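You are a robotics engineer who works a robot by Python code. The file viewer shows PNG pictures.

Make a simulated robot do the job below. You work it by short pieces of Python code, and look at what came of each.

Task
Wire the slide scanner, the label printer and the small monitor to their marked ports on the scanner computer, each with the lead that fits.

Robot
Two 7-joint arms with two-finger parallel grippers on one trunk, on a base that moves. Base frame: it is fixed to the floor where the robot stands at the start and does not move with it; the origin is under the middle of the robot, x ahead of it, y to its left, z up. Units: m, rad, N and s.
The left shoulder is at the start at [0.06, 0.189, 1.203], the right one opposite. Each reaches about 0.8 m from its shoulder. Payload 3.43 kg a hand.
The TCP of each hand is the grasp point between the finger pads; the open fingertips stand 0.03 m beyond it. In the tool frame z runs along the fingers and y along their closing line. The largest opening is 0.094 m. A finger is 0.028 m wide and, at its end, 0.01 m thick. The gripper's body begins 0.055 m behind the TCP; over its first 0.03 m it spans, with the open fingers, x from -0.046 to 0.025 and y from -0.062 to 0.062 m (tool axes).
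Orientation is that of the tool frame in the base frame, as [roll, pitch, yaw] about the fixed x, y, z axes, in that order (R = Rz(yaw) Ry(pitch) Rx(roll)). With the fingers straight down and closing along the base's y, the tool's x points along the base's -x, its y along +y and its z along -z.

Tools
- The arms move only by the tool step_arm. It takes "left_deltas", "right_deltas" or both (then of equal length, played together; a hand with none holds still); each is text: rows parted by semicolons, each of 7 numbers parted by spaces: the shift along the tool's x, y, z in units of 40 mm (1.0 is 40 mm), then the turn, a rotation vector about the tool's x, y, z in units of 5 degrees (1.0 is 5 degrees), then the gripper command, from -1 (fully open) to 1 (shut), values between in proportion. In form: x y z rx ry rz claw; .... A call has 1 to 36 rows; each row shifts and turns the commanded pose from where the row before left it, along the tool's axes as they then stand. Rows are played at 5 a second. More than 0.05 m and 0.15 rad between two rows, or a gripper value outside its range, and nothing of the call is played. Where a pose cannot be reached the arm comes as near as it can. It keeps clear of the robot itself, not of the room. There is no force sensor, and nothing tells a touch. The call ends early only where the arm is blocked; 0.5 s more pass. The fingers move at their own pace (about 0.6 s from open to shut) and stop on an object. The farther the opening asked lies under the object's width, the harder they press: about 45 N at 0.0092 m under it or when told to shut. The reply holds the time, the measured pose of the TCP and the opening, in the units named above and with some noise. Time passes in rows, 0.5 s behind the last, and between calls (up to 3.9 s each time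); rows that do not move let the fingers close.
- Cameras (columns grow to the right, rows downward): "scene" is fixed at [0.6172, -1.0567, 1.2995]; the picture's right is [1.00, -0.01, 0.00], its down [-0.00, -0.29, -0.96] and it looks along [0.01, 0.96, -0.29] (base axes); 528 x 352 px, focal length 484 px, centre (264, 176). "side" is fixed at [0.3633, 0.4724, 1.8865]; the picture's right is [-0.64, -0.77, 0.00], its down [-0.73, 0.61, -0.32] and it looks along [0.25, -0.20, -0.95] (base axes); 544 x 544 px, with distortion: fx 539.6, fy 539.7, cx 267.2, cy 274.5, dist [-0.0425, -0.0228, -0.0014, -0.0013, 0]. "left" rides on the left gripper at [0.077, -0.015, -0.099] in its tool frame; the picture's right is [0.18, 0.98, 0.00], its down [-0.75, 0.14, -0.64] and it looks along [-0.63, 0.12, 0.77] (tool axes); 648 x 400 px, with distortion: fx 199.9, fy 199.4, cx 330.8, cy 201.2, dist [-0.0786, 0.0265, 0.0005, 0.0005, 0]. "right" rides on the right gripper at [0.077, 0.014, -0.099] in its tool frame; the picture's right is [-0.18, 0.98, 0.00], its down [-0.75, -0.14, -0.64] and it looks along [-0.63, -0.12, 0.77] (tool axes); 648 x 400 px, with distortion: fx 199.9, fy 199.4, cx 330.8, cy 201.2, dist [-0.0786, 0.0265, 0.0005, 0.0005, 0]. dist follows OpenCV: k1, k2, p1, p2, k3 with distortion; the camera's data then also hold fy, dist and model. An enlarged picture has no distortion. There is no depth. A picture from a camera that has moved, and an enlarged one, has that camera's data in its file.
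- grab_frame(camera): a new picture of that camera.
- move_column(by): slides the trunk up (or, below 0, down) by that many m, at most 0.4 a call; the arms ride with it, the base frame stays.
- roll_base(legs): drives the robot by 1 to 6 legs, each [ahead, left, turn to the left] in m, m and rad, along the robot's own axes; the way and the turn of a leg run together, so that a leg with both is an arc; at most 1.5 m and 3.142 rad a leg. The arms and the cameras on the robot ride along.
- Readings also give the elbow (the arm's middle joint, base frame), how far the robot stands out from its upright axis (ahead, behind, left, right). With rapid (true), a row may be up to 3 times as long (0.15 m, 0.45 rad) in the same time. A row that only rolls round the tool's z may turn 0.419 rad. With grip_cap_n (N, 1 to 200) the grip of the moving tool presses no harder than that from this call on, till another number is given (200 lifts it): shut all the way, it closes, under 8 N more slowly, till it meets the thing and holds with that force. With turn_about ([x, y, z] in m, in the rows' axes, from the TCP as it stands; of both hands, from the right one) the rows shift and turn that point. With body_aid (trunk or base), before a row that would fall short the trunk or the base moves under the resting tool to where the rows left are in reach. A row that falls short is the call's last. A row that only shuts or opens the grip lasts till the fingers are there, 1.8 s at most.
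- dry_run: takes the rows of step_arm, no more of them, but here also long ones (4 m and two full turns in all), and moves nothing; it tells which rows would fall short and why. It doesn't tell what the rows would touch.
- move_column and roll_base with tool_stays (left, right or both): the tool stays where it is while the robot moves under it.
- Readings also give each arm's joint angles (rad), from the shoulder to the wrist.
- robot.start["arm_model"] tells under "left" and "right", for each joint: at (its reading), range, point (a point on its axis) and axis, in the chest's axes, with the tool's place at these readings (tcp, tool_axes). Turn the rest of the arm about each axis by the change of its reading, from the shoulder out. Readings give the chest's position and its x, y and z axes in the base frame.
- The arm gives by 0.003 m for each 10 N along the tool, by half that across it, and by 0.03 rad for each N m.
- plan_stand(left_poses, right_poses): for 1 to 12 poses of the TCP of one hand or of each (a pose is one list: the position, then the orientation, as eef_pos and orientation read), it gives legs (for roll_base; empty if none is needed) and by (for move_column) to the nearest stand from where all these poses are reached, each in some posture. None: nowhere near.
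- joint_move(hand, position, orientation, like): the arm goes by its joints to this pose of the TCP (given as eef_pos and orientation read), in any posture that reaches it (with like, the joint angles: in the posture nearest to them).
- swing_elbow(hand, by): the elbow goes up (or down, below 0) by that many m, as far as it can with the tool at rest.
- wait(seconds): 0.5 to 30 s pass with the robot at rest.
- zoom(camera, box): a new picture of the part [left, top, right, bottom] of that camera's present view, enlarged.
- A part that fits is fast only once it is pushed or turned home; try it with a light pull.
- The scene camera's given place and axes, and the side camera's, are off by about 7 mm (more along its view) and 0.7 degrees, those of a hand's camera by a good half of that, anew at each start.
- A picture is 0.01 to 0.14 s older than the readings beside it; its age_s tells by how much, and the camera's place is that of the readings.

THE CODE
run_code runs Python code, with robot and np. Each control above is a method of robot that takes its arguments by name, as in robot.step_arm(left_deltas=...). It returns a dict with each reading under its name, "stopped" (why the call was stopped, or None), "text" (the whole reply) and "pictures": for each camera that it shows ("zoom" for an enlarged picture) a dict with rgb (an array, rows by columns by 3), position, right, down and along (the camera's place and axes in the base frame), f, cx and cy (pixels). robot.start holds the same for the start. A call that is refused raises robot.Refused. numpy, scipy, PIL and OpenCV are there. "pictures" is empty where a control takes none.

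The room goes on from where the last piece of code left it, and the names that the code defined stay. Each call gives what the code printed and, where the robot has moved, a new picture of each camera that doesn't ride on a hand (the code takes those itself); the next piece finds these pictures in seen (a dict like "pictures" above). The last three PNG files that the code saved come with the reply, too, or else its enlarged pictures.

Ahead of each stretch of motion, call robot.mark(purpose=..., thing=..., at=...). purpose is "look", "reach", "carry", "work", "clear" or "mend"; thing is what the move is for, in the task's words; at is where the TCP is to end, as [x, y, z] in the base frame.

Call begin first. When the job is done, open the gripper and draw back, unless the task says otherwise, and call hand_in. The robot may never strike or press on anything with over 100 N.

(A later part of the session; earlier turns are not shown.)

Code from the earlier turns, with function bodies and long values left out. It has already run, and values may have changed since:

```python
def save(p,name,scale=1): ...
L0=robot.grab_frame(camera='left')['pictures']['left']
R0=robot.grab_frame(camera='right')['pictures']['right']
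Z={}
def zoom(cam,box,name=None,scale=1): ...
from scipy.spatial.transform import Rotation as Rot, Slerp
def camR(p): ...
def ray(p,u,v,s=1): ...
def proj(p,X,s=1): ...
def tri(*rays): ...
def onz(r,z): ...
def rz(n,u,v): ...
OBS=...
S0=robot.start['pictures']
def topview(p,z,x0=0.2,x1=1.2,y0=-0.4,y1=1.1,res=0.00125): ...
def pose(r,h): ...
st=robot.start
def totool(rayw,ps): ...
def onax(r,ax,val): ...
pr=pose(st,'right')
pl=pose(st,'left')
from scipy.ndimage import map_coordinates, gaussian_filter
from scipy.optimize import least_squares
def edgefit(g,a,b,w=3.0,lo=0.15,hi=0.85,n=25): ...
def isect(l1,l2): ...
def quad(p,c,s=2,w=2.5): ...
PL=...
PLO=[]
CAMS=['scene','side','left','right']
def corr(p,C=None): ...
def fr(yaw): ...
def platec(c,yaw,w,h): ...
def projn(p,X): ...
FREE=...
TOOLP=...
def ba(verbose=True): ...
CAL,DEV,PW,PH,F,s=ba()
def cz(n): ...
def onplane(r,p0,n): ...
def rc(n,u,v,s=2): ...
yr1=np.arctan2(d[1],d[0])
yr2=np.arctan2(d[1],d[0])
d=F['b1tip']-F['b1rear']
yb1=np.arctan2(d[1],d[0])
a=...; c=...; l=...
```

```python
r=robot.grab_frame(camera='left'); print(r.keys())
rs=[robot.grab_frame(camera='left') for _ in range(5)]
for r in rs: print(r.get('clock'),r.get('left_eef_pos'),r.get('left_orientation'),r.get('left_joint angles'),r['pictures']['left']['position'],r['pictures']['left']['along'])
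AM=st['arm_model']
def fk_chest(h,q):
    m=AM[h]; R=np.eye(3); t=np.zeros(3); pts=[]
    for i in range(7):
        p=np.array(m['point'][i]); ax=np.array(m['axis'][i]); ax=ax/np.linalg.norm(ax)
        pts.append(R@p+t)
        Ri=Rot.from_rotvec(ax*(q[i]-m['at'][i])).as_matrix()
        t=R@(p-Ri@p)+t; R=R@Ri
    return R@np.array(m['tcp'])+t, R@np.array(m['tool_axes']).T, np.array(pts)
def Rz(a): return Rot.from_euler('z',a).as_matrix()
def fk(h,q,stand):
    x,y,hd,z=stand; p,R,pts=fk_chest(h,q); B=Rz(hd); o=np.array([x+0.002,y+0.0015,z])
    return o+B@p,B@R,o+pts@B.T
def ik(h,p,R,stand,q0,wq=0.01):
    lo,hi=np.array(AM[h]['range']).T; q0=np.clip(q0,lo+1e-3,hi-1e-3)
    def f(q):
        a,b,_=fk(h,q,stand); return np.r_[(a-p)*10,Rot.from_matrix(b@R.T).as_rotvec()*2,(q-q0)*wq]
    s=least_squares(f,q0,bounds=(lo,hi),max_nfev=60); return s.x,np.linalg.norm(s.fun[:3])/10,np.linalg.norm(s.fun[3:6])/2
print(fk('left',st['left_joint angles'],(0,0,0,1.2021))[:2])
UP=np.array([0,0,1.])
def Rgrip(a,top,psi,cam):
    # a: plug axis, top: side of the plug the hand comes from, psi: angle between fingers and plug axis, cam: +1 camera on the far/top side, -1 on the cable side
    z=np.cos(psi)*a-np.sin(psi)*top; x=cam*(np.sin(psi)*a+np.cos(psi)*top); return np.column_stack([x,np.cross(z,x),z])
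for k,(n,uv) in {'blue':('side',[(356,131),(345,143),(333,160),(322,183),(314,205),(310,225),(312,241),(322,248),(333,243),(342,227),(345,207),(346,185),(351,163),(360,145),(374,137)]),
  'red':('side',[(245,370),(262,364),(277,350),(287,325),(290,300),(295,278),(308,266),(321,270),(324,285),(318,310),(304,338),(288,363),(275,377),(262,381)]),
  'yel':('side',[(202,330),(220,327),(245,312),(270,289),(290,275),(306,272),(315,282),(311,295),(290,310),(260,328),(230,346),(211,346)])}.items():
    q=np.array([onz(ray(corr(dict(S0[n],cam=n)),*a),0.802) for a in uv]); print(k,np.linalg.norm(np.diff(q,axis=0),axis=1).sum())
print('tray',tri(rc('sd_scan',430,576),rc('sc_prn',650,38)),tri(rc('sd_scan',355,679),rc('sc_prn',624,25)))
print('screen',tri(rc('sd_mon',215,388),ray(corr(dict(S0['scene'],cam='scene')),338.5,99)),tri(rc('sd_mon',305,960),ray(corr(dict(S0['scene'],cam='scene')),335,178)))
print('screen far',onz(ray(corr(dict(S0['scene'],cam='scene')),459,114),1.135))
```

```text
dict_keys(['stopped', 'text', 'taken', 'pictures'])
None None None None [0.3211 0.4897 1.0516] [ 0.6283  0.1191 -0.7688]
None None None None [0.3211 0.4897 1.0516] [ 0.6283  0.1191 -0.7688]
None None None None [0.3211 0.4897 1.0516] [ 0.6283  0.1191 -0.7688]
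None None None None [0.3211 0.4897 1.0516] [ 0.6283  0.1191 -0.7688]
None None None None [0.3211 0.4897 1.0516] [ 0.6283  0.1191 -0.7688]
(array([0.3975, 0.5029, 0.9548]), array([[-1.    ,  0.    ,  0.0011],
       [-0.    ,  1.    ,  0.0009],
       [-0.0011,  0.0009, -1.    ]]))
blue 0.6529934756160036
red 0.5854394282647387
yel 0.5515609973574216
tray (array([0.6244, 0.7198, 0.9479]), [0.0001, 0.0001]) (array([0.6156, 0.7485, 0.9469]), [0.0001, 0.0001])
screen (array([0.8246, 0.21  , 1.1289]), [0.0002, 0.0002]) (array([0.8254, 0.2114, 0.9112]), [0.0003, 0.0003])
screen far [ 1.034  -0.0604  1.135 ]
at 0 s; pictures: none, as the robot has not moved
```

```python
def boxf(c,yaw,a0,a1,l0,l1,z0,z1):
    a,l,u=fr(yaw); return dict(c=np.array([c[0],c[1],0])+a*(a0+a1)/2+l*(l0+l1)/2+u*(z0+z1)/2,R=np.column_stack([a,l,u]),h=np.array([a1-a0,l1-l0,z1-z0])/2)
def mkenv():
    E={}
    E['table']=boxf((0.316,0.668),np.radians(17.4),0,0.62,-1.045,0.9,0.77,0.800)
    E['printer']=boxf(*DEV['prn'],0,0.178,-0.0638,0.0638,0.8,0.940)
    E['scanner']=boxf(*DEV['scn'],0,0.26,-0.056,0.186,0.8,1.04)
    E['tray']=boxf(*DEV['scn'],-0.024,0,0.044,0.076,0.942,0.949)
    E['computer']=boxf(*DEV['c_prn'],0,0.2,-0.129,0.129,0.8,0.886)
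    E['monbase']=boxf(*DEV['mon'],0,0.157,-0.14,0.058,0.8,0.874)
    E['screen']=boxf(*DEV['mon'],0.083,0.108,-0.21,0.129,0.91,1.131)
    return E
ENV=mkenv()
def boxpts(x0,x1,y0,y1,z0,z1,d=0.006):
    g=[np.linspace(a,b,max(2,int(np.ceil(abs(b-a)/d))+1)) for a,b in((x0,x1),(y0,y1),(z0,z1))]
    Q=np.stack(np.meshgrid(*g,indexing='ij'),-1); m=np.ones(Q.shape[:3],bool); m[1:-1,1:-1,1:-1]=False; return Q[m]
def cylpts(r,z0,z1):
    return np.array([[r*np.cos(t),r*np.sin(t),z] for t in np.linspace(0,2*np.pi,24,endpoint=False) for z in np.linspace(z0,z1,8)])
def handpts(h,w):
    cy=-0.015 if h=='left' else 0.014
    return {'fing':np.vstack([boxpts(-.014,.014,s*w/2,s*(w/2+.010),0.002,0.03) for s in(1,-1)]+[boxpts(-.0145,.0145,s*w/2,s*(w/2+.015),-0.055,0.002) for s in(1,-1)]),
     'body':np.vstack([boxpts(-.0235,.0235,-.046,.046,-0.075,-0.055),boxpts(-.025,.025,-.047,.047,-0.102,-0.075),boxpts(-.046,-.025,-.028,.028,-0.1,-0.061)]),
     'wrist':cylpts(0.037,-0.17,-0.102),'cam':boxpts(.066,.102,cy-.02,cy+.02,-0.132,-0.094)}
def sd(B,X):
    q=np.abs((X-B['c'])@B['R'])-B['h']; return np.linalg.norm(np.maximum(q,0),axis=1)+np.minimum(q.max(1),0)
def clear(h,p,R,w,lim=0.02,pts=None):
    out={}
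    parts={k:p+v@R.T for k,v in handpts(h,w).items()}
    rad={k:0 for k in parts}
    parts['wj']=(p-0.205*R[:,2])[None]; rad['wj']=0.052
    if pts is not None: parts['arm']=np.linspace(pts[3],pts[5],12); rad['arm']=0.05
    for k,X in parts.items():
        for e,B in ENV.items():
            d=sd(B,X).min()-rad[k]
            if d<lim: out[k+'-'+e]=round(float(d)*1000,1)
    return out
# plug frames: origin = middle of the body's front face
def plugpose(n,rear,front,z):
    a=onz(rc(n,*rear),z); b=onz(rc(n,*front),z); d=b-a; return b,np.arctan2(d[1],d[0]),np.linalg.norm(d)
B1=plugpose('sd_blue',(416,431),(468,293),0.8155); B2=plugpose('sd_blue',(637,506),(690,368),0.8155); print(B1,np.degrees(B1[1]),B2,np.degrees(B2[1]))
def grip_pose(o,a,top,psi,cam,a_low,t_low):
    # the finger tip's low corner lies at a_low along the plug and t_low towards 'top'
    R=Rgrip(a,top,psi,cam); xs=R[:,0]*cam
    tip=o+a*a_low+top*t_low+xs*0.014
    return tip-0.03*R[:,2],R
rad=np.radians
oL=np.r_[B2[0][:2],0.808]; aL,lL,_=fr(B2[1])
pickL=grip_pose(oL,aL,UP,rad(35),1,-0.0195,-0.006)
aR,lR,_=fr(B1[1]); oR=np.r_[B1[0][:2],0.8045]-lR*0.0125
pickR=grip_pose(oR,aR,UP,rad(45),1,-0.022,-0.003)
c,y=DEV['scn']; a,l,u=fr(y)
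p,R=grip_pose(c,a,l,rad(35),1,-0.0195,-0.006)
for g in (0,5,6,7):
    Q=Rot.from_rotvec(R[:,0]*rad(g)).as_matrix(); insL=(c+Q@(p-c),Q@R); print(g,insL[1][:,2],clear('left',*insL,0.009))
c,y=DEV['c_scn']
for psi in (40,45,50,55):
  for dy in (0,4):
    a,l,u=fr(y+rad(dy)); insR=grip_pose(c,a,UP,rad(psi),1,-0.022,-0.003); print(psi,dy,clear('right',*insR,0.016))
```

```text
(array([ 0.7908, -0.1692,  0.8155]), np.float64(-1.0622566143258738), np.float64(0.02943065131201104)) -60.86282076072859 (array([ 0.7553, -0.1879,  0.8155]), np.float64(-1.077044632966776), np.float64(0.029369854114142974)) -61.71011181621307
0 [ 0.9525 -0.3046  0.    ] {'fing-scanner': 3.4, 'body-table': -6.7, 'wrist-table': 3.3, 'cam-table': 5.3, 'wj-table': -11.7}
5 [ 0.9488 -0.3035 -0.0872] {'fing-scanner': 2.4, 'body-table': 3.0, 'wrist-table': 16.0, 'cam-table': 17.3, 'wj-table': 9.9}
6 [ 0.9473 -0.303  -0.1045] {'fing-scanner': 2.1, 'body-table': 4.8, 'wrist-table': 18.6, 'cam-table': 19.8, 'wj-table': 14.2}
7 [ 0.9454 -0.3024 -0.1219] {'fing-scanner': 1.9, 'body-table': 6.5, 'wj-table': 18.5}
40 0 {'fing-printer': 17.6, 'fing-computer': 4.0, 'body-printer': -0.8, 'wrist-printer': 15.4}
40 4 {'fing-printer': 19.7, 'fing-computer': 2.7, 'body-printer': 4.1}
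45 0 {'fing-printer': 17.7, 'fing-computer': 2.2, 'body-printer': -1.9, 'wrist-printer': 14.2}
45 4 {'fing-printer': 19.7, 'fing-computer': 0.9, 'body-printer': 2.5}
50 0 {'fing-printer': 17.6, 'fing-computer': 0.6, 'body-printer': -3.0, 'wrist-printer': 14.8}
50 4 {'fing-printer': 19.7, 'fing-computer': -0.7, 'body-printer': 0.9}
55 0 {'fing-printer': 17.6, 'fing-computer': -0.9, 'body-printer': -4.1, 'wrist-printer': 15.9}
55 4 {'fing-printer': 19.7, 'fing-computer': -2.2, 'body-printer': -0.8}
at 0 s; pictures: none, as the robot has not moved
```

```python
from scipy.interpolate import PchipInterpolator, CubicSpline
from scipy.spatial.transform import RotationSpline
def rotabout(ps,c,axis,ang):
    Q=Rot.from_rotvec(np.array(axis)/np.linalg.norm(axis)*ang).as_matrix(); return c+Q@(ps[0]-c),Q@ps[1]
def path(wps,n=None,v=0.04,wv=0.115,ease=True,nmin=2):
    """smooth path through poses [(p,R)], returns list of poses, one per row"""
    Ps=np.array([w[0] for w in wps]); Rs=Rot.from_matrix(np.array([w[1] for w in wps]))
    seg=[max(np.linalg.norm(Ps[i+1]-Ps[i])/v,(Rs[i].inv()*Rs[i+1]).magnitude()/wv,1e-3) for i in range(len(wps)-1)]
    T=np.r_[0,np.cumsum(seg)]
    fp=PchipInterpolator(T,Ps) if len(wps)>2 else (lambda t: Ps[0]+np.outer(t/T[-1],Ps[1]-Ps[0]))
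    sl=Slerp(T,Rs)
    if n is None: n=max(nmin,int(np.ceil(T[-1]*(1.22 if ease else 1.0)))+(1 if ease else 0))
    s=np.arange(1,n+1)/n
    if ease:
        e=0.18; tt=np.linspace(0,1,401); vel=np.clip(np.minimum(tt,1-tt)/e,0.12,1); cum=np.r_[0,np.cumsum((vel[1:]+vel[:-1])/2)]; s=np.interp(s,tt,cum/cum[-1])
    t=np.clip(s*T[-1],0,T[-1])
    return list(zip(fp(t),sl(t).as_matrix()))
def simulate(h,poses,stand,q0,w=0.03,show=3,lim=0.02):
    q=np.array(q0,float); worst={}
    for i,(p,R) in enumerate(poses):
        q2,ep,er=ik(h,p,R,stand,q); jump=np.abs(q2-q).max(); q=q2
        cl=clear(h,p,R,w,lim,fk(h,q,stand)[2])
        for k,d in cl.items(): worst[k]=min(worst.get(k,(99,0)),(d,i))
        if i%show==0 or i==len(poses)-1 or ep>0.002 or jump>0.4: print(i,np.round(p,3),np.round(q,2),'err %.3f %.3f jump %.2f'%(ep,er,jump))
    print('closest',worst); return q
pickR=grip_pose(oR,aR,UP,rad(38),1,-0.0205,-0.003)
c,y=DEV['c_scn']; a,l,u=fr(y+rad(4)); insR=grip_pose(c,a,UP,rad(38),1,-0.0205,-0.003)
c,y=DEV['scn']; a,l,u=fr(y); insL=grip_pose(c,a,l,rad(35),1,-0.0195,-0.006); insL=rotabout(insL,c,insL[1][:,0],rad(5.5))
sA=(0.20,-0.07,0,1.2021); S0s=(0,0,0,1.2021)
off=np.array([sA[0],sA[1],0])
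preL=(pickL[0]+np.array([-0.02,0.04,0.13]),pickL[1])
print('left to pre-pick')
qL=simulate('left',path([pl,(np.array([0.42,0.36,1.02]),Slerp([0,1],Rot.from_matrix([pl[1],preL[1]]))(0.3).as_matrix()),(preL[0]-off,preL[1])]),S0s,st['left_joint angles'],0.06)
print('left pick'); qL=simulate('left',path([preL,pickL]),sA,qL,0.03)
pr_A=(pr[0]+off,pr[1]); preR=(pickR[0]+np.array([-0.02,0.03,0.1]),pickR[1])
print('right'); qR=simulate('right',path([pr_A,preR,pickR]),sA,st['right_joint angles'],0.04)
```

```text
left to pre-pick
0 [0.399 0.501 0.956] [ 0.74  0.79  0.32  1.38 -0.    0.66 -0.73] err 0.000 0.000 jump 0.02
3 [0.404 0.464 0.981] [ 0.69  0.73  0.31  1.42  0.06  0.78 -0.57] err 0.000 0.000 jump 0.07
6 [0.414 0.394 1.015] [ 0.6   0.66  0.28  1.48  0.19  0.94 -0.3 ] err 0.000 0.000 jump 0.09
9 [0.428 0.319 1.02 ] [ 0.51  0.76  0.06  1.69  0.4   0.96 -0.07] err 0.000 0.000 jump 0.07
12 [0.444 0.24  1.018] [0.4  0.74 0.09 1.75 0.66 0.94 0.12] err 0.000 0.000 jump 0.10
15 [0.463 0.157 1.011] [0.25 0.74 0.14 1.81 1.01 0.87 0.23] err 0.000 0.000 jump 0.13
18 [0.486 0.07  0.996] [0.07 0.77 0.21 1.82 1.46 0.82 0.25] err 0.000 0.000 jump 0.16
21 [ 0.509 -0.014  0.973] [-0.14  0.85  0.26  1.75  1.94  0.81  0.26] err 0.000 0.000 jump 0.14
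24 [ 0.518 -0.046  0.961] [-0.23  0.9   0.28  1.7   2.12  0.8   0.28] err 0.000 0.000 jump 0.02
closest {}
left pick
0 [ 0.72  -0.12   0.948] [-0.24  0.94  0.28  1.67  2.13  0.81  0.26] err 0.000 0.000 jump 0.04
3 [ 0.732 -0.144  0.869] [-0.29  1.21  0.26  1.43  2.2   0.8   0.24] err 0.000 0.000 jump 0.09
5 [ 0.738 -0.156  0.831] [-0.31  1.35  0.23  1.29  2.2   0.78  0.26] err 0.000 0.000 jump 0.05
closest {'fing-table': (2.0, 5)}
right
0 [ 0.529 -0.19   1.034] [-0.25  0.16  0.41  2.17 -0.01  0.41  0.26] err 0.000 0.000 jump 0.02
3 [ 0.549 -0.175  1.033] [-0.33  0.26  0.37  2.05 -0.12  0.53  0.28] err 0.000 0.000 jump 0.05
6 [ 0.586 -0.151  1.029] [-0.43  0.44  0.31  1.83 -0.26  0.75  0.21] err 0.000 0.000 jump 0.07
9 [ 0.621 -0.133  1.021] [-0.5   0.63  0.25  1.63 -0.39  0.93  0.05] err 0.000 0.000 jump 0.06
11 [ 0.643 -0.126  1.013] [-0.53  0.94 -0.21  1.79 -0.49  0.96 -0.04] err 0.002 0.023 jump 0.22
12 [ 0.653 -0.123  1.008] [-0.54  0.97 -0.22  1.76 -0.55  0.96 -0.09] err 0.004 0.047 jump 0.06
13 [ 0.664 -0.12   1.003] [-0.55  1.   -0.22  1.74 -0.61  0.96 -0.14] err 0.006 0.066 jump 0.06
14 [ 0.674 -0.119  0.997] [-0.56  1.03 -0.22  1.72 -0.67  0.96 -0.19] err 0.007 0.082 jump 0.06
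15 [ 0.683 -0.117  0.99 ] [-0.57  1.07 -0.22  1.69 -0.73  0.96 -0.25] err 0.008 0.094 jump 0.06
16 [ 0.693 -0.116  0.983] [-0.58  1.1  -0.22  1.67 -0.79  0.96 -0.3 ] err 0.008 0.103 jump 0.06
17 [ 0.702 -0.115  0.976] [-0.58  1.14 -0.22  1.64 -0.85  0.96 -0.35] err 0.008 0.108 jump 0.06
18 [ 0.711 -0.115  0.967] [-0.59  1.17 -0.22  1.62 -0.91  0.96 -0.41] err 0.008 0.109 jump 0.06
19 [ 0.72  -0.114  0.958] [-0.59  1.21 -0.22  1.59 -0.98  0.96 -0.46] err 0.008 0.108 jump 0.06
20 [ 0.729 -0.114  0.949] [-0.59  1.25 -0.22  1.57 -1.04  0.96 -0.51] err 0.007 0.103 jump 0.06
21 [ 0.737 -0.114  0.939] [-0.59  1.29 -0.22  1.54 -1.11  0.96 -0.57] err 0.006 0.096 jump 0.06
22 [ 0.745 -0.115  0.926] [-0.59  1.34 -0.22  1.5  -1.15  0.96 -0.61] err 0.005 0.089 jump 0.05
23 [ 0.752 -0.122  0.9  ] [-0.57  1.42 -0.22  1.42 -1.17  0.96 -0.6 ] err 0.005 0.078 jump 0.08
24 [ 0.756 -0.131  0.871] [-0.56  1.51 -0.22  1.34 -1.18  0.96 -0.6 ] err 0.004 0.066 jump 0.09
25 [ 0.76  -0.139  0.849] [-0.54  1.58 -0.22  1.27 -1.19  0.96 -0.6 ] err 0.003 0.060 jump 0.07
26 [ 0.762 -0.143  0.836] [-0.53  1.62 -0.22  1.23 -1.2   0.96 -0.61] err 0.003 0.056 jump 0.04
27 [ 0.763 -0.144  0.831] [-0.53  1.64 -0.22  1.21 -1.2   0.96 -0.61] err 0.003 0.055 jump 0.02
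closest {'fing-table': (1.5, 27)}
at 0 s; pictures: none, as the robot has not moved
```

```python
LO,HI=np.array(AM['left']['range']).T
L1,L2,O2,LF,OF=0.1588,0.1624,0.213,0.2705,0.0347
def Ry(a): return np.array([[np.cos(a),0,np.sin(a)],[0,1,0],[-np.sin(a),0,np.cos(a)]])
def Rzz(a): return np.array([[np.cos(a),-np.sin(a),0],[np.sin(a),np.cos(a),0],[0,0,1]])
def wrap(a): return (a+np.pi)%(2*np.pi)-np.pi
def iks(h,p,R,stand,phis=np.radians(np.arange(70,185,3.))):
    x,y,hd,z=stand; B=Rzz(hd); sg=1 if h=='left' else -1
    pc=B.T@(p-np.array([x+0.002,y+0.0015,z])); Rc=B.T@R
    W=pc-0.205*Rc[:,2]-np.array([0.0584,0.1874 if sg>0 else -0.1902,0.0005])
    yaw=np.arctan2(W[1],W[0]); r=np.hypot(W[0],W[1]); out=[]
    for ph in phis:
        er=r-LF*np.sin(ph)+OF*np.cos(ph); ez=W[2]-LF*np.cos(ph)-OF*np.sin(ph)
        cc=(er*er+ez*ez-L1*L1-L2*L2)/(2*L1*L2)
        if abs(cc)>1: continue
        M=(Rzz(yaw)@Ry(ph)).T@Rc
        for s in (1,):
            b=s*np.arccos(cc); q2=np.arctan2(er,ez)-np.arctan2(L2*np.sin(b),L1+L2*np.cos(b)); q3=b-O2; q4=ph-q2-q3
            for t in (1,-1):
                q6=t*np.arccos(np.clip(M[2,2],-1,1)); a5=np.arctan2(t*M[1,2],t*M[0,2]); a7=np.arctan2(t*M[2,1],-t*M[2,0])
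                out.append([sg*yaw,q2,q3,q4,-sg*a5,q6,-sg*a7])
    return np.array(out).reshape(-1,7)
for h,ps in (('left',pickL),('right',pickR)):
    Q=iks(h,*ps,sA); q=Q[len(Q)//2]; a_,b_,_=fk(h,q,sA); print(q,a_-ps[0],Rot.from_matrix(b_@ps[1].T).as_rotvec())
def margin(Q): return np.minimum(Q-LO,HI-Q).min(1)
def best(h,ps,stand):
    Q=iks(h,*ps,stand); o={}
    for t in (1,-1):
        q=Q[np.sign(Q[:,5])==t]
        if len(q): m=margin(q); i=m.argmax(); o[t]=(round(m[i],2),np.round(q[i],2))
    return o
def mk_R(psi,cam):
    pk=grip_pose(oR,aR,UP,rad(psi),cam,-0.022,-0.003)
    c,y=DEV['c_scn']; a,l,u=fr(y+rad(4)); return pk,grip_pose(c,a,UP,rad(psi),cam,-0.022,-0.003)
for stA in [(0.2,-0.07,0,1.2),(0.22,0.05,0,1.2),(0.24,0.11,0,1.15),(0.22,0.05,-0.3,1.2)]:
    print('A',stA); print('  L',best('left',pickL,stA))
    for psi,cam in((38,1),(45,-1)): print('  R',cam,best('right',mk_R(psi,cam)[0],stA))
for stB in [(0.24,0.11,0,1.1),(0.15,0.25,0,1.2),(0.13,0.3,0.3,1.2),(0.1,0.35,0.3,1.15)]:
    print('B',stB); print('  L',best('left',insL,stB))
    for psi,cam in((38,1),(45,-1)): print('  R',cam,best('right',mk_R(psi,cam)[1],stB))
```

```text
[-0.3092  1.245   1.4471 -0.4232  1.4647  0.6091  1.1942] [0.0001 0.0005 0.0003] [ 0.0011 -0.0013 -0.    ]
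[-0.5428  1.5043  0.8178 -0.1579  2.1592 -1.2431  2.0759] [0.0002 0.0004 0.0004] [ 0.0012 -0.0012  0.0001]
A (0.2, -0.07, 0, 1.2)
  L {1: (np.float64(0.31), array([-0.31,  1.04,  1.16,  0.38,  1.9 ,  0.65,  0.66])), -1: (np.float64(0.44), array([-0.31,  1.05,  1.06,  0.52, -1.18, -0.66, -2.56]))}
  R 1 {1: (np.float64(-0.1), array([-0.55,  1.49,  0.21,  0.83, -1.12,  1.06, -0.72])), -1: (np.float64(0.6), array([-0.55,  1.42,  0.42,  0.64,  2.04, -1.08,  2.37]))}
  R -1 {1: (np.float64(0.01), array([-0.5 ,  1.39,  0.28,  0.86, -1.05,  0.95,  2.36])), -1: (np.float64(0.73), array([-0.5 ,  1.39,  0.28,  0.86,  2.09, -0.95, -0.78]))}
A (0.22, 0.05, 0, 1.2)
  L {1: (np.float64(0.44), array([-0.58,  1.21,  0.78,  0.59,  2.23,  0.52,  0.53])), -1: (np.float64(0.4), array([-0.58,  1.19,  0.9 ,  0.44, -0.98, -0.49, -2.52]))}
  R 1 {1: (np.float64(0.07), array([-0.33,  1.33,  0.23,  1.28, -1.51,  0.89, -0.38])), -1: (np.float64(0.5), array([-0.33,  1.05,  0.99,  0.6 ,  1.79, -0.92,  2.5 ]))}
  R -1 {1: (np.float64(0.2), array([-0.28,  1.35,  0.06,  1.43, -1.49,  0.76,  2.72])), -1: (np.float64(0.97), array([-0.28,  1.09,  0.64,  1.  ,  1.76, -0.78, -0.57]))}
A (0.24, 0.11, 0, 1.15)
  L {1: (np.float64(0.53), array([-0.71,  1.08,  0.83,  0.57,  2.27,  0.4 ,  0.61])), -1: (np.float64(0.47), array([-0.71,  1.08,  0.83,  0.57, -0.87, -0.4 , -2.53]))}
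  R 1 {1: (np.float64(0.11), array([-0.2 ,  0.81,  0.93,  1.05, -1.59,  0.85, -0.45])), -1: (np.float64(0.45), array([-0.2 ,  0.71,  1.21,  0.77,  1.64, -0.85,  2.55]))}
  R -1 {1: (np.float64(0.24), array([-0.15,  0.81,  0.8 ,  1.18, -1.56,  0.72,  2.64])), -1: (np.float64(1.05), array([-0.15,  0.9 ,  0.6 ,  1.34,  1.52, -0.72, -0.43]))}
A (0.22, 0.05, -0.3, 1.2)
  L {1: (np.float64(0.38), array([-0.3 ,  0.96,  1.19,  0.54,  2.39,  0.58,  0.38])), -1: (np.float64(0.3), array([-0.3 ,  0.95,  1.29,  0.4 , -0.81, -0.55, -2.7 ]))}
  R 1 {1: (np.float64(0.04), array([-0.61,  1.44,  0.24,  0.9 , -1.33,  0.92, -0.71])), -1: (np.float64(0.63), array([-0.61,  1.37,  0.46,  0.7 ,  1.85, -0.93,  2.37]))}
  R -1 {1: (np.float64(0.15), array([-0.56,  1.43,  0.15,  1.01, -1.25,  0.81,  2.35])), -1: (np.float64(0.76), array([-0.56,  1.32,  0.41,  0.8 ,  1.94, -0.83, -0.86]))}
B (0.24, 0.11, 0, 1.1)
  L {1: (np.float64(-0.55), array([1.31, 1.4 , 0.23, 1.  , 1.48, 1.51, 2.08])), -1: (np.float64(0.5), array([ 1.31,  1.4 ,  0.23,  1.  , -1.66, -1.51, -1.06]))}
  R 1 {1: (np.float64(0.44), array([-1.14,  1.2 ,  0.27,  0.8 , -1.42,  0.52, -1.29])), -1: (np.float64(0.72), array([-1.14,  1.2 ,  0.27,  0.8 ,  1.72, -0.52,  1.85]))}
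  R -1 {1: (np.float64(0.43), array([-1.12,  1.23,  0.23,  0.7 , -1.01,  0.53,  1.43])), -1: (np.float64(0.66), array([-1.12,  1.23,  0.23,  0.7 ,  2.14, -0.53, -1.71]))}
B (0.15, 0.25, 0, 1.2)
  L {1: (np.float64(-0.36), array([ 0.98,  1.48,  1.26, -0.26,  1.74,  1.32,  2.23])), -1: (np.float64(0.61), array([ 0.98,  1.4 ,  0.75,  0.7 , -1.33, -1.4 , -1.28]))}
  R 1 {1: (np.float64(0.57), array([-0.84,  1.12,  0.72,  0.69, -2.29,  0.39, -0.58])), -1: (np.float64(0.51), array([-0.84,  1.09,  0.85,  0.54,  0.96, -0.36,  2.45]))}
  R -1 {1: (np.float64(0.7), array([-0.82,  1.15,  0.59,  0.74, -1.91,  0.26,  2.18])), -1: (np.float64(0.85), array([-0.82,  1.21,  0.4 ,  0.92,  1.06, -0.29, -0.79]))}
B (0.13, 0.3, 0.3, 1.2)
  L {1: (np.float64(-0.23), array([ 0.43,  1.44,  1.18, -0.09,  1.97,  1.19,  2.13])), -1: (np.float64(0.68), array([ 0.43,  1.44,  0.66,  0.75, -1.08, -1.33, -1.31]))}
  R 1 {1: (np.float64(0.3), array([-0.47,  0.74,  1.32,  0.58, -2.56,  0.44, -0.35])), -1: (np.float64(0.24), array([-0.47,  0.73,  1.42,  0.44,  0.65, -0.4 ,  2.72]))}
  R -1 {1: (np.float64(0.42), array([-0.46,  0.74,  1.24,  0.61, -2.35,  0.29,  2.58])), -1: (np.float64(1.01), array([-0.46,  0.95,  0.64,  1.2 ,  0.47, -0.46, -0.22]))}
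B (0.1, 0.35, 0.3, 1.15)
  L {1: (np.float64(-0.16), array([ 0.28,  1.13,  1.45, -0.05,  2.11,  1.12,  2.09])), -1: (np.float64(0.72), array([ 0.28,  1.15,  0.89,  0.8 , -0.93, -1.29, -1.33]))}
  R 1 {1: (np.float64(0.11), array([-0.32,  0.46,  1.55,  0.52, -2.73,  0.32, -0.29])), -1: (np.float64(0.11), array([-0.32,  0.46,  1.55,  0.52,  0.41, -0.32,  2.85]))}
  R -1 {1: (np.float64(0.28), array([-0.32,  0.5 ,  1.34,  0.69, -2.58,  0.2 ,  2.7 ])), -1: (np.float64(1.01), array([-0.32,  0.82,  0.56,  1.41,  0.25, -0.44, -0.12]))}
at 0 s; pictures: none, as the robot has not moved
```

```python
sA=(0.21,-0.06,0,1.2021); off=np.array([sA[0],sA[1],0])
preL=(pickL[0]+np.array([-0.03,0.03,0.15]),pickL[1])
def pickq(h,ps,stand,phi,br=-1):
    Q=iks(h,*ps,stand); Q=Q[np.sign(Q[:,5])==br]; Q=Q[margin(Q)>0.05]; i=np.abs(Q[:,1:4].sum(1)-phi).argmin(); return Q[i]
def jsim(h,q0,q1,stand,w=0.094,n=20,show=4):
    worst={}
    for i,t in enumerate(np.linspace(0,1,n+1)):
        q=np.array(q0)+(np.array(q1)-q0)*t; p,R,pts=fk(h,q,stand)
        for k,d in clear(h,p,R,w,0.06,pts).items(): worst[k]=min(worst.get(k,(999,0)),(d,i))
        if i%show==0: print(i,p,pts[5])
    print(worst)
for phi in (2.1,2.3):
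    q1=pickq('left',preL,sA,phi); print(q1,margin(q1[None]),pickq('left',pickL,sA,phi))
    jsim('left',st['left_joint angles'],q1,S0s)
def rpy(R): return [float(v) for v in Rot.from_matrix(R).as_euler('xyz')]
def fl(p): return [float(v) for v in p]
def rows(start,poses,grips):
    p,R=start; out=[]
    for (q,Q),g in zip(poses,grips):
        d=R.T@(q-p)/0.04; w=np.degrees(Rot.from_matrix(R.T@Q).as_rotvec())/5
        out.append(' '.join('%.5f'%v for v in np.r_[d,w,g])); p,R=q,Q
    return '; '.join(out)
def G(w): return float(np.clip(1-2*w/0.094,-1,1))
pp=path([pl,(preL[0]-off,preL[1])]); print(robot.dry_run(left_deltas=rows(pl,pp,[-1]*len(pp)))['text'])
```

```text
[-0.2908  0.2063  1.5835  0.6887 -1.3951 -0.6295 -2.3085] [0.0746] [-0.3398  1.0331  1.2951  0.2026 -1.2751 -0.6134 -2.4076]
0 [0.3975 0.5029 0.9548] [0.3972 0.5027 1.1598]
4 [0.4831 0.4685 0.9547] [0.4469 0.4216 1.151 ]
8 [0.5683 0.3806 0.9647] [0.474  0.3323 1.1402]
12 [0.6157 0.2409 0.9765] [0.4773 0.2416 1.1276]
16 [0.5949 0.0773 0.9831] [0.4579 0.1561 1.1136]
20 [ 0.4984 -0.0659  0.9808] [0.4187 0.0818 1.0985]
{'fing-printer': (-5.4, 3)}
[-0.2908  0.2063  1.5835  0.6887 -1.3951 -0.6295 -2.3085] [0.0746] [-0.3398  1.0331  1.2951  0.2026 -1.2751 -0.6134 -2.4076]
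0 [0.3975 0.5029 0.9548] [0.3972 0.5027 1.1598]
4 [0.4831 0.4685 0.9547] [0.4469 0.4216 1.151 ]
8 [0.5683 0.3806 0.9647] [0.474  0.3323 1.1402]
12 [0.6157 0.2409 0.9765] [0.4773 0.2416 1.1276]
16 [0.5949 0.0773 0.9831] [0.4579 0.1561 1.1136]
20 [ 0.4984 -0.0659  0.9808] [0.4187 0.0818 1.0985]
{'fing-printer': (-5.4, 3)}
every row is in reach
at 0 s; pictures: scene, side
```

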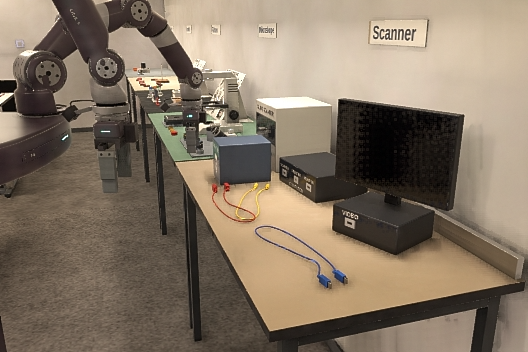

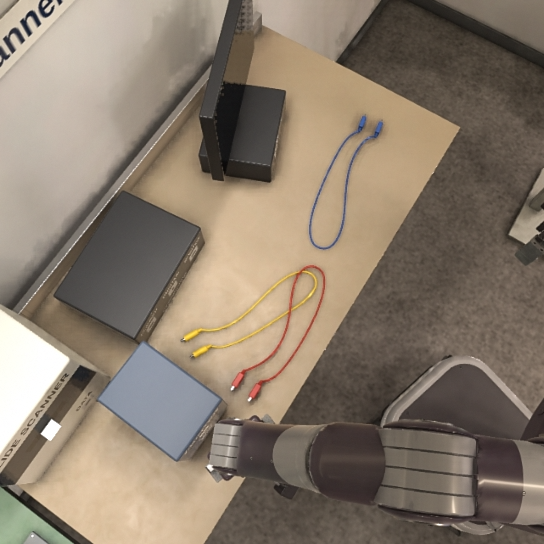

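```python
LAST=dict(st); LOG=[]
def upd(r):
    global LAST
    LAST={k:v for k,v in r.items() if k!='pictures'}; LOG.append(LAST); return r
def cur(h): return pose(LAST,h)
def stand_now():
    x,y,hd=LAST['robot x, y, heading']; return (x,y,hd,LAST['chest position'][2])
def rep(h,tgt=None):
    p,R=cur(h); s='%s p=%s w=%.4f q=%s'%(h,p,LAST[h+'_grip_width'],np.round(LAST[h+'_joint angles'],2))
    if tgt is not None: s+=' err mm %s deg %s'%(np.round((p-tgt[0])*1000,1),np.round(np.degrees(Rot.from_matrix(R@tgt[1].T).as_rotvec()),2))
    print(s,'| stand',np.round(stand_now(),4),'t',LAST['clock'],'stopped',LAST['stopped'])
GRIP={'left':-1.0,'right':-1.0}
def run(h,poses,g=None,start=None,**kw):
    start=cur(h) if start is None else start
    g=GRIP[h] if g is None else g
    gs=list(g) if hasattr(g,'__len__') else [g]*len(poses)
    r=upd(robot.step_arm(**{h+'_deltas':rows(start,poses,gs)},**kw)); GRIP[h]=gs[-1]; rep(h,poses[-1]); return r
q0=np.array(st['left_joint angles']); q1=pickq('left',preL,sA,2.3)
qm=np.array([0.42,0.55,0.55,1.25,-0.2,0.45,-1.1]); pm=fk('left',qm,S0s)[:2]; print(pm)
pp=path([pl,(pl[0]+np.array([0.015,-0.04,0.035]),Slerp([0,1],Rot.from_matrix([pl[1],pm[1]]))(0.25).as_matrix()),pm])
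print(len(pp)); q=simulate('left',pp,S0s,q0,0.094,lim=0.06)
jsim('left',q,q1,S0s,0.03)
```

```text
(array([0.5346, 0.4201, 1.0229]), array([[-0.6606,  0.6976,  0.2775],
       [ 0.7504,  0.6236,  0.219 ],
       [-0.0202,  0.3529, -0.9354]]))
11
0 [0.4   0.498 0.958] [ 0.74  0.77  0.33  1.4  -0.01  0.64 -0.75] err 0.000 0.000 jump 0.02
3 [0.421 0.456 0.995] [ 0.62  0.59  0.37  1.55 -0.09  0.51 -0.83] err 0.000 0.000 jump 0.04
6 [0.466 0.431 1.015] [ 0.51  0.56  0.37  1.55 -0.18  0.44 -0.91] err 0.000 0.000 jump 0.04
9 [0.528 0.42  1.023] [ 0.43  0.64  0.33  1.44 -0.22  0.41 -1.06] err 0.000 0.000 jump 0.05
10 [0.535 0.42  1.023] [ 0.42  0.66  0.32  1.42 -0.22  0.41 -1.08] err 0.000 0.000 jump 0.02
closest {'fing-printer': (40.4, 3)}
0 [0.5346 0.4201 1.0229] [0.4777 0.3752 1.2146]
4 [0.5914 0.359  1.0202] [0.4932 0.3124 1.1941]
8 [0.6289 0.2656 1.0175] [0.4947 0.2482 1.1715]
12 [0.6306 0.1504 1.0111] [0.482  0.1862 1.1477]
16 [0.5868 0.0324 0.9988] [0.4561 0.1298 1.1231]
20 [ 0.4984 -0.0659  0.9808] [0.4187 0.0818 1.0985]
{}
at 0 s; pictures: none, as the robot has not moved
```

```python
robot.mark(purpose='reach',thing='blue lead, plug for the slide scanner',at=fl(pickL[0]))
r=run('left',pp,np.linspace(-1,G(0.032),len(pp)+1)[1:])
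print(r['text']); print(r['pictures'].keys())
q1=np.array([-0.29,0.45,1.2,0.95,-1.2,-0.65,-2.5])
jsim('left',LAST['left_joint angles'],q1,S0s,0.03)
```

```text
left p=[0.5325 0.419  1.0245] w=0.0318 q=[ 0.42  0.63  0.34  1.43 -0.22  0.4  -1.07] err mm [-2.1 -1.1  1.6] deg [-0.16 -0.05  0.02] | stand [-0.0005  0.0005 -0.      1.2021] t 3.4 stopped None
clock: 3.4
left_eef_pos: [0.5325, 0.419, 1.0245]
left_orientation: [2.782, 0.023, 2.293]
left_grip_width: 0.0318
left_joint angles: [0.419, 0.632, 0.335, 1.433, -0.223, 0.398, -1.072]
left_elbow: [0.2812, 0.2885, 1.392]
right_eef_pos: [0.327, -0.1219, 1.0343]
right_orientation: [-3.141, -0.003, 3.141]
right_grip_width: 0.0939
right_joint angles: [-0.243, 0.148, 0.414, 2.182, -0.002, 0.398, 0.244]
right_elbow: [0.1944, -0.1567, 1.4756]
left joints allow a turn about the tool's z of: [1.92, -4.014]
trunk travel left (down, up): [-0.775, 0.215]
robot x, y, heading: [-0.0005, 0.0005, -0.0]
stands out: [0.568, 0.23, 0.466, 0.267]
chest position: [0.0019, 0.0013, 1.2021]
chest axes: [[1.0, 0.0, -0.0015], [0.0, 1.0, -0.0007], [0.0015, 0.0007, 1.0]]
dict_keys([])
0 [0.5312 0.4179 1.0257] [0.4737 0.373  1.2172]
4 [0.586  0.3548 1.015 ] [0.4908 0.3114 1.1913]
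8 [0.6237 0.2632 1.0053] [0.4956 0.2482 1.1647]
12 [0.6304 0.1515 0.9945] [0.4879 0.1863 1.1378]
16 [0.597  0.0345 0.982 ] [0.4683 0.1281 1.1112]
20 [ 0.5225 -0.0693  0.9684] [0.4379 0.0764 1.0852]
{}
at 3 s; pictures: scene, side
```

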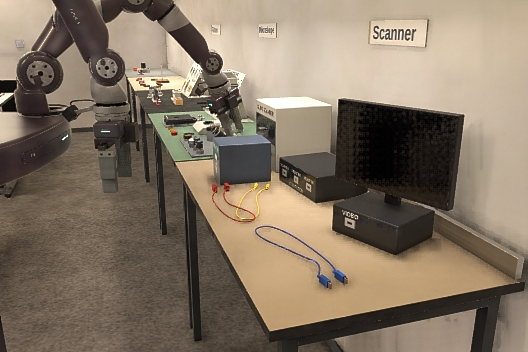

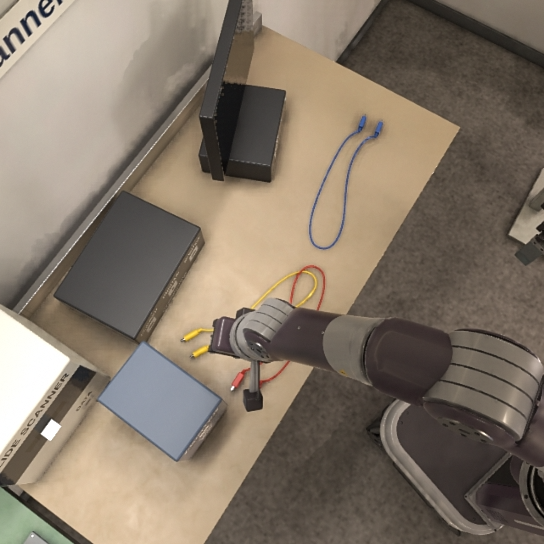

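```python
def grab(cam,name=None,scale=2):
    p=robot.grab_frame(camera=cam)['pictures'][cam]; p['cam']=cam
    if cam in('left','right'): p['tool']=cur(cam)
    if name:
        Z[name]=p
        if scale: save(p,name+'.png',scale)
    return p
def zoom(cam,box,name=None,scale=2):
    p=robot.zoom(camera=cam,box=[int(round(v)) for v in box])['pictures']['zoom']; p['cam']=cam
    if cam in('left','right'): p['tool']=cur(cam)
    if name:
        Z[name]=p
        if scale: save(p,name+'.png',scale)
    return p
SZ={'scene':(528,352),'side':(544,544),'left':(648,400),'right':(648,400)}
def zat(cam,X,mag=6,name=None,scale=2):
    p=corr(grab(cam)); u,v=proj(p,X); W,H=SZ[cam]; w,h=W/mag,H/mag
    x0=np.clip(u-w/2,0,W-w); y0=np.clip(v-h/2,0,H-h)
    return zoom(cam,[x0,y0,x0+w,y0+h],name,scale)
grab('left','L1')
zat('side',cur('left')[0]+[0,0,0.08],5,'sd_L1')
zat('scene',cur('left')[0]+[0,0,0.04],5,'sc_L1')
```

```text
at 3 s; pictures: L1.png, sd_L1.png, sc_L1.png
```

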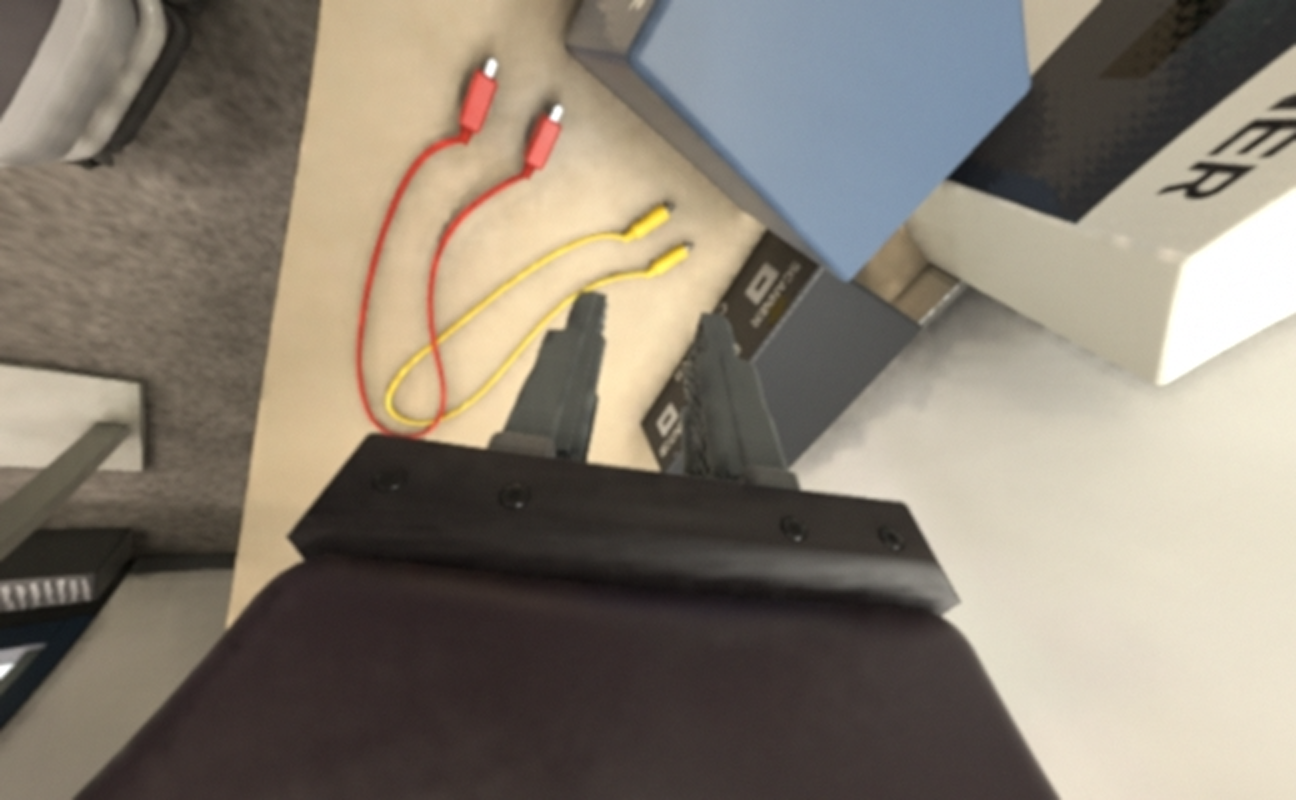

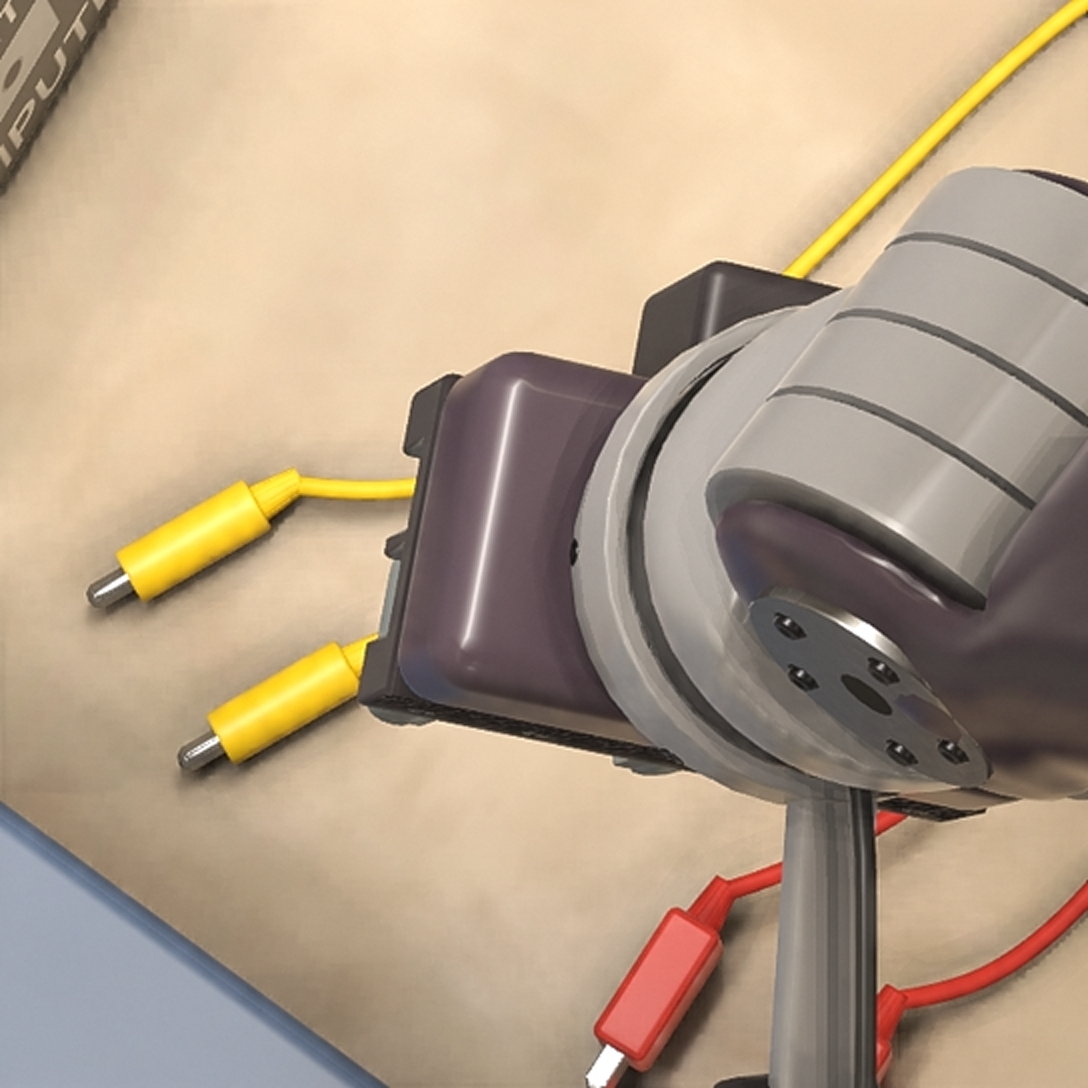

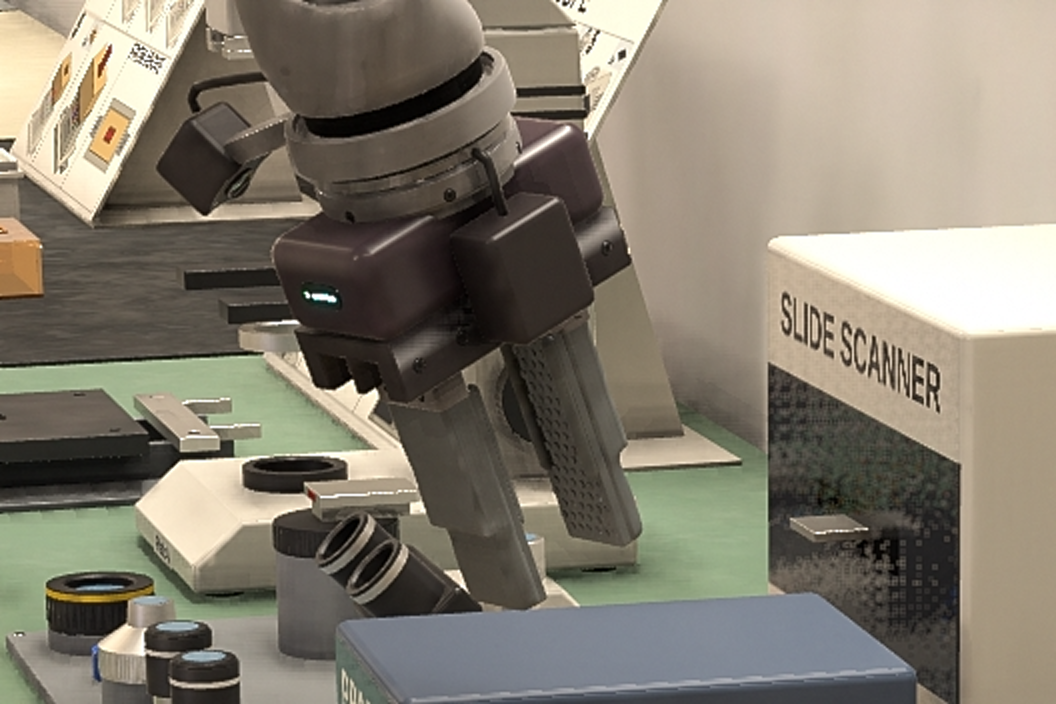

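```python
zoom('left',[300,90,430,170],'l1_a',2)
zoom('left',[205,15,335,95],'l1_b',2)
zoom('left',[270,135,400,235],'l1_c',2)
```

```text
at 3 s; pictures: l1_a.png, l1_b.png, l1_c.png
```

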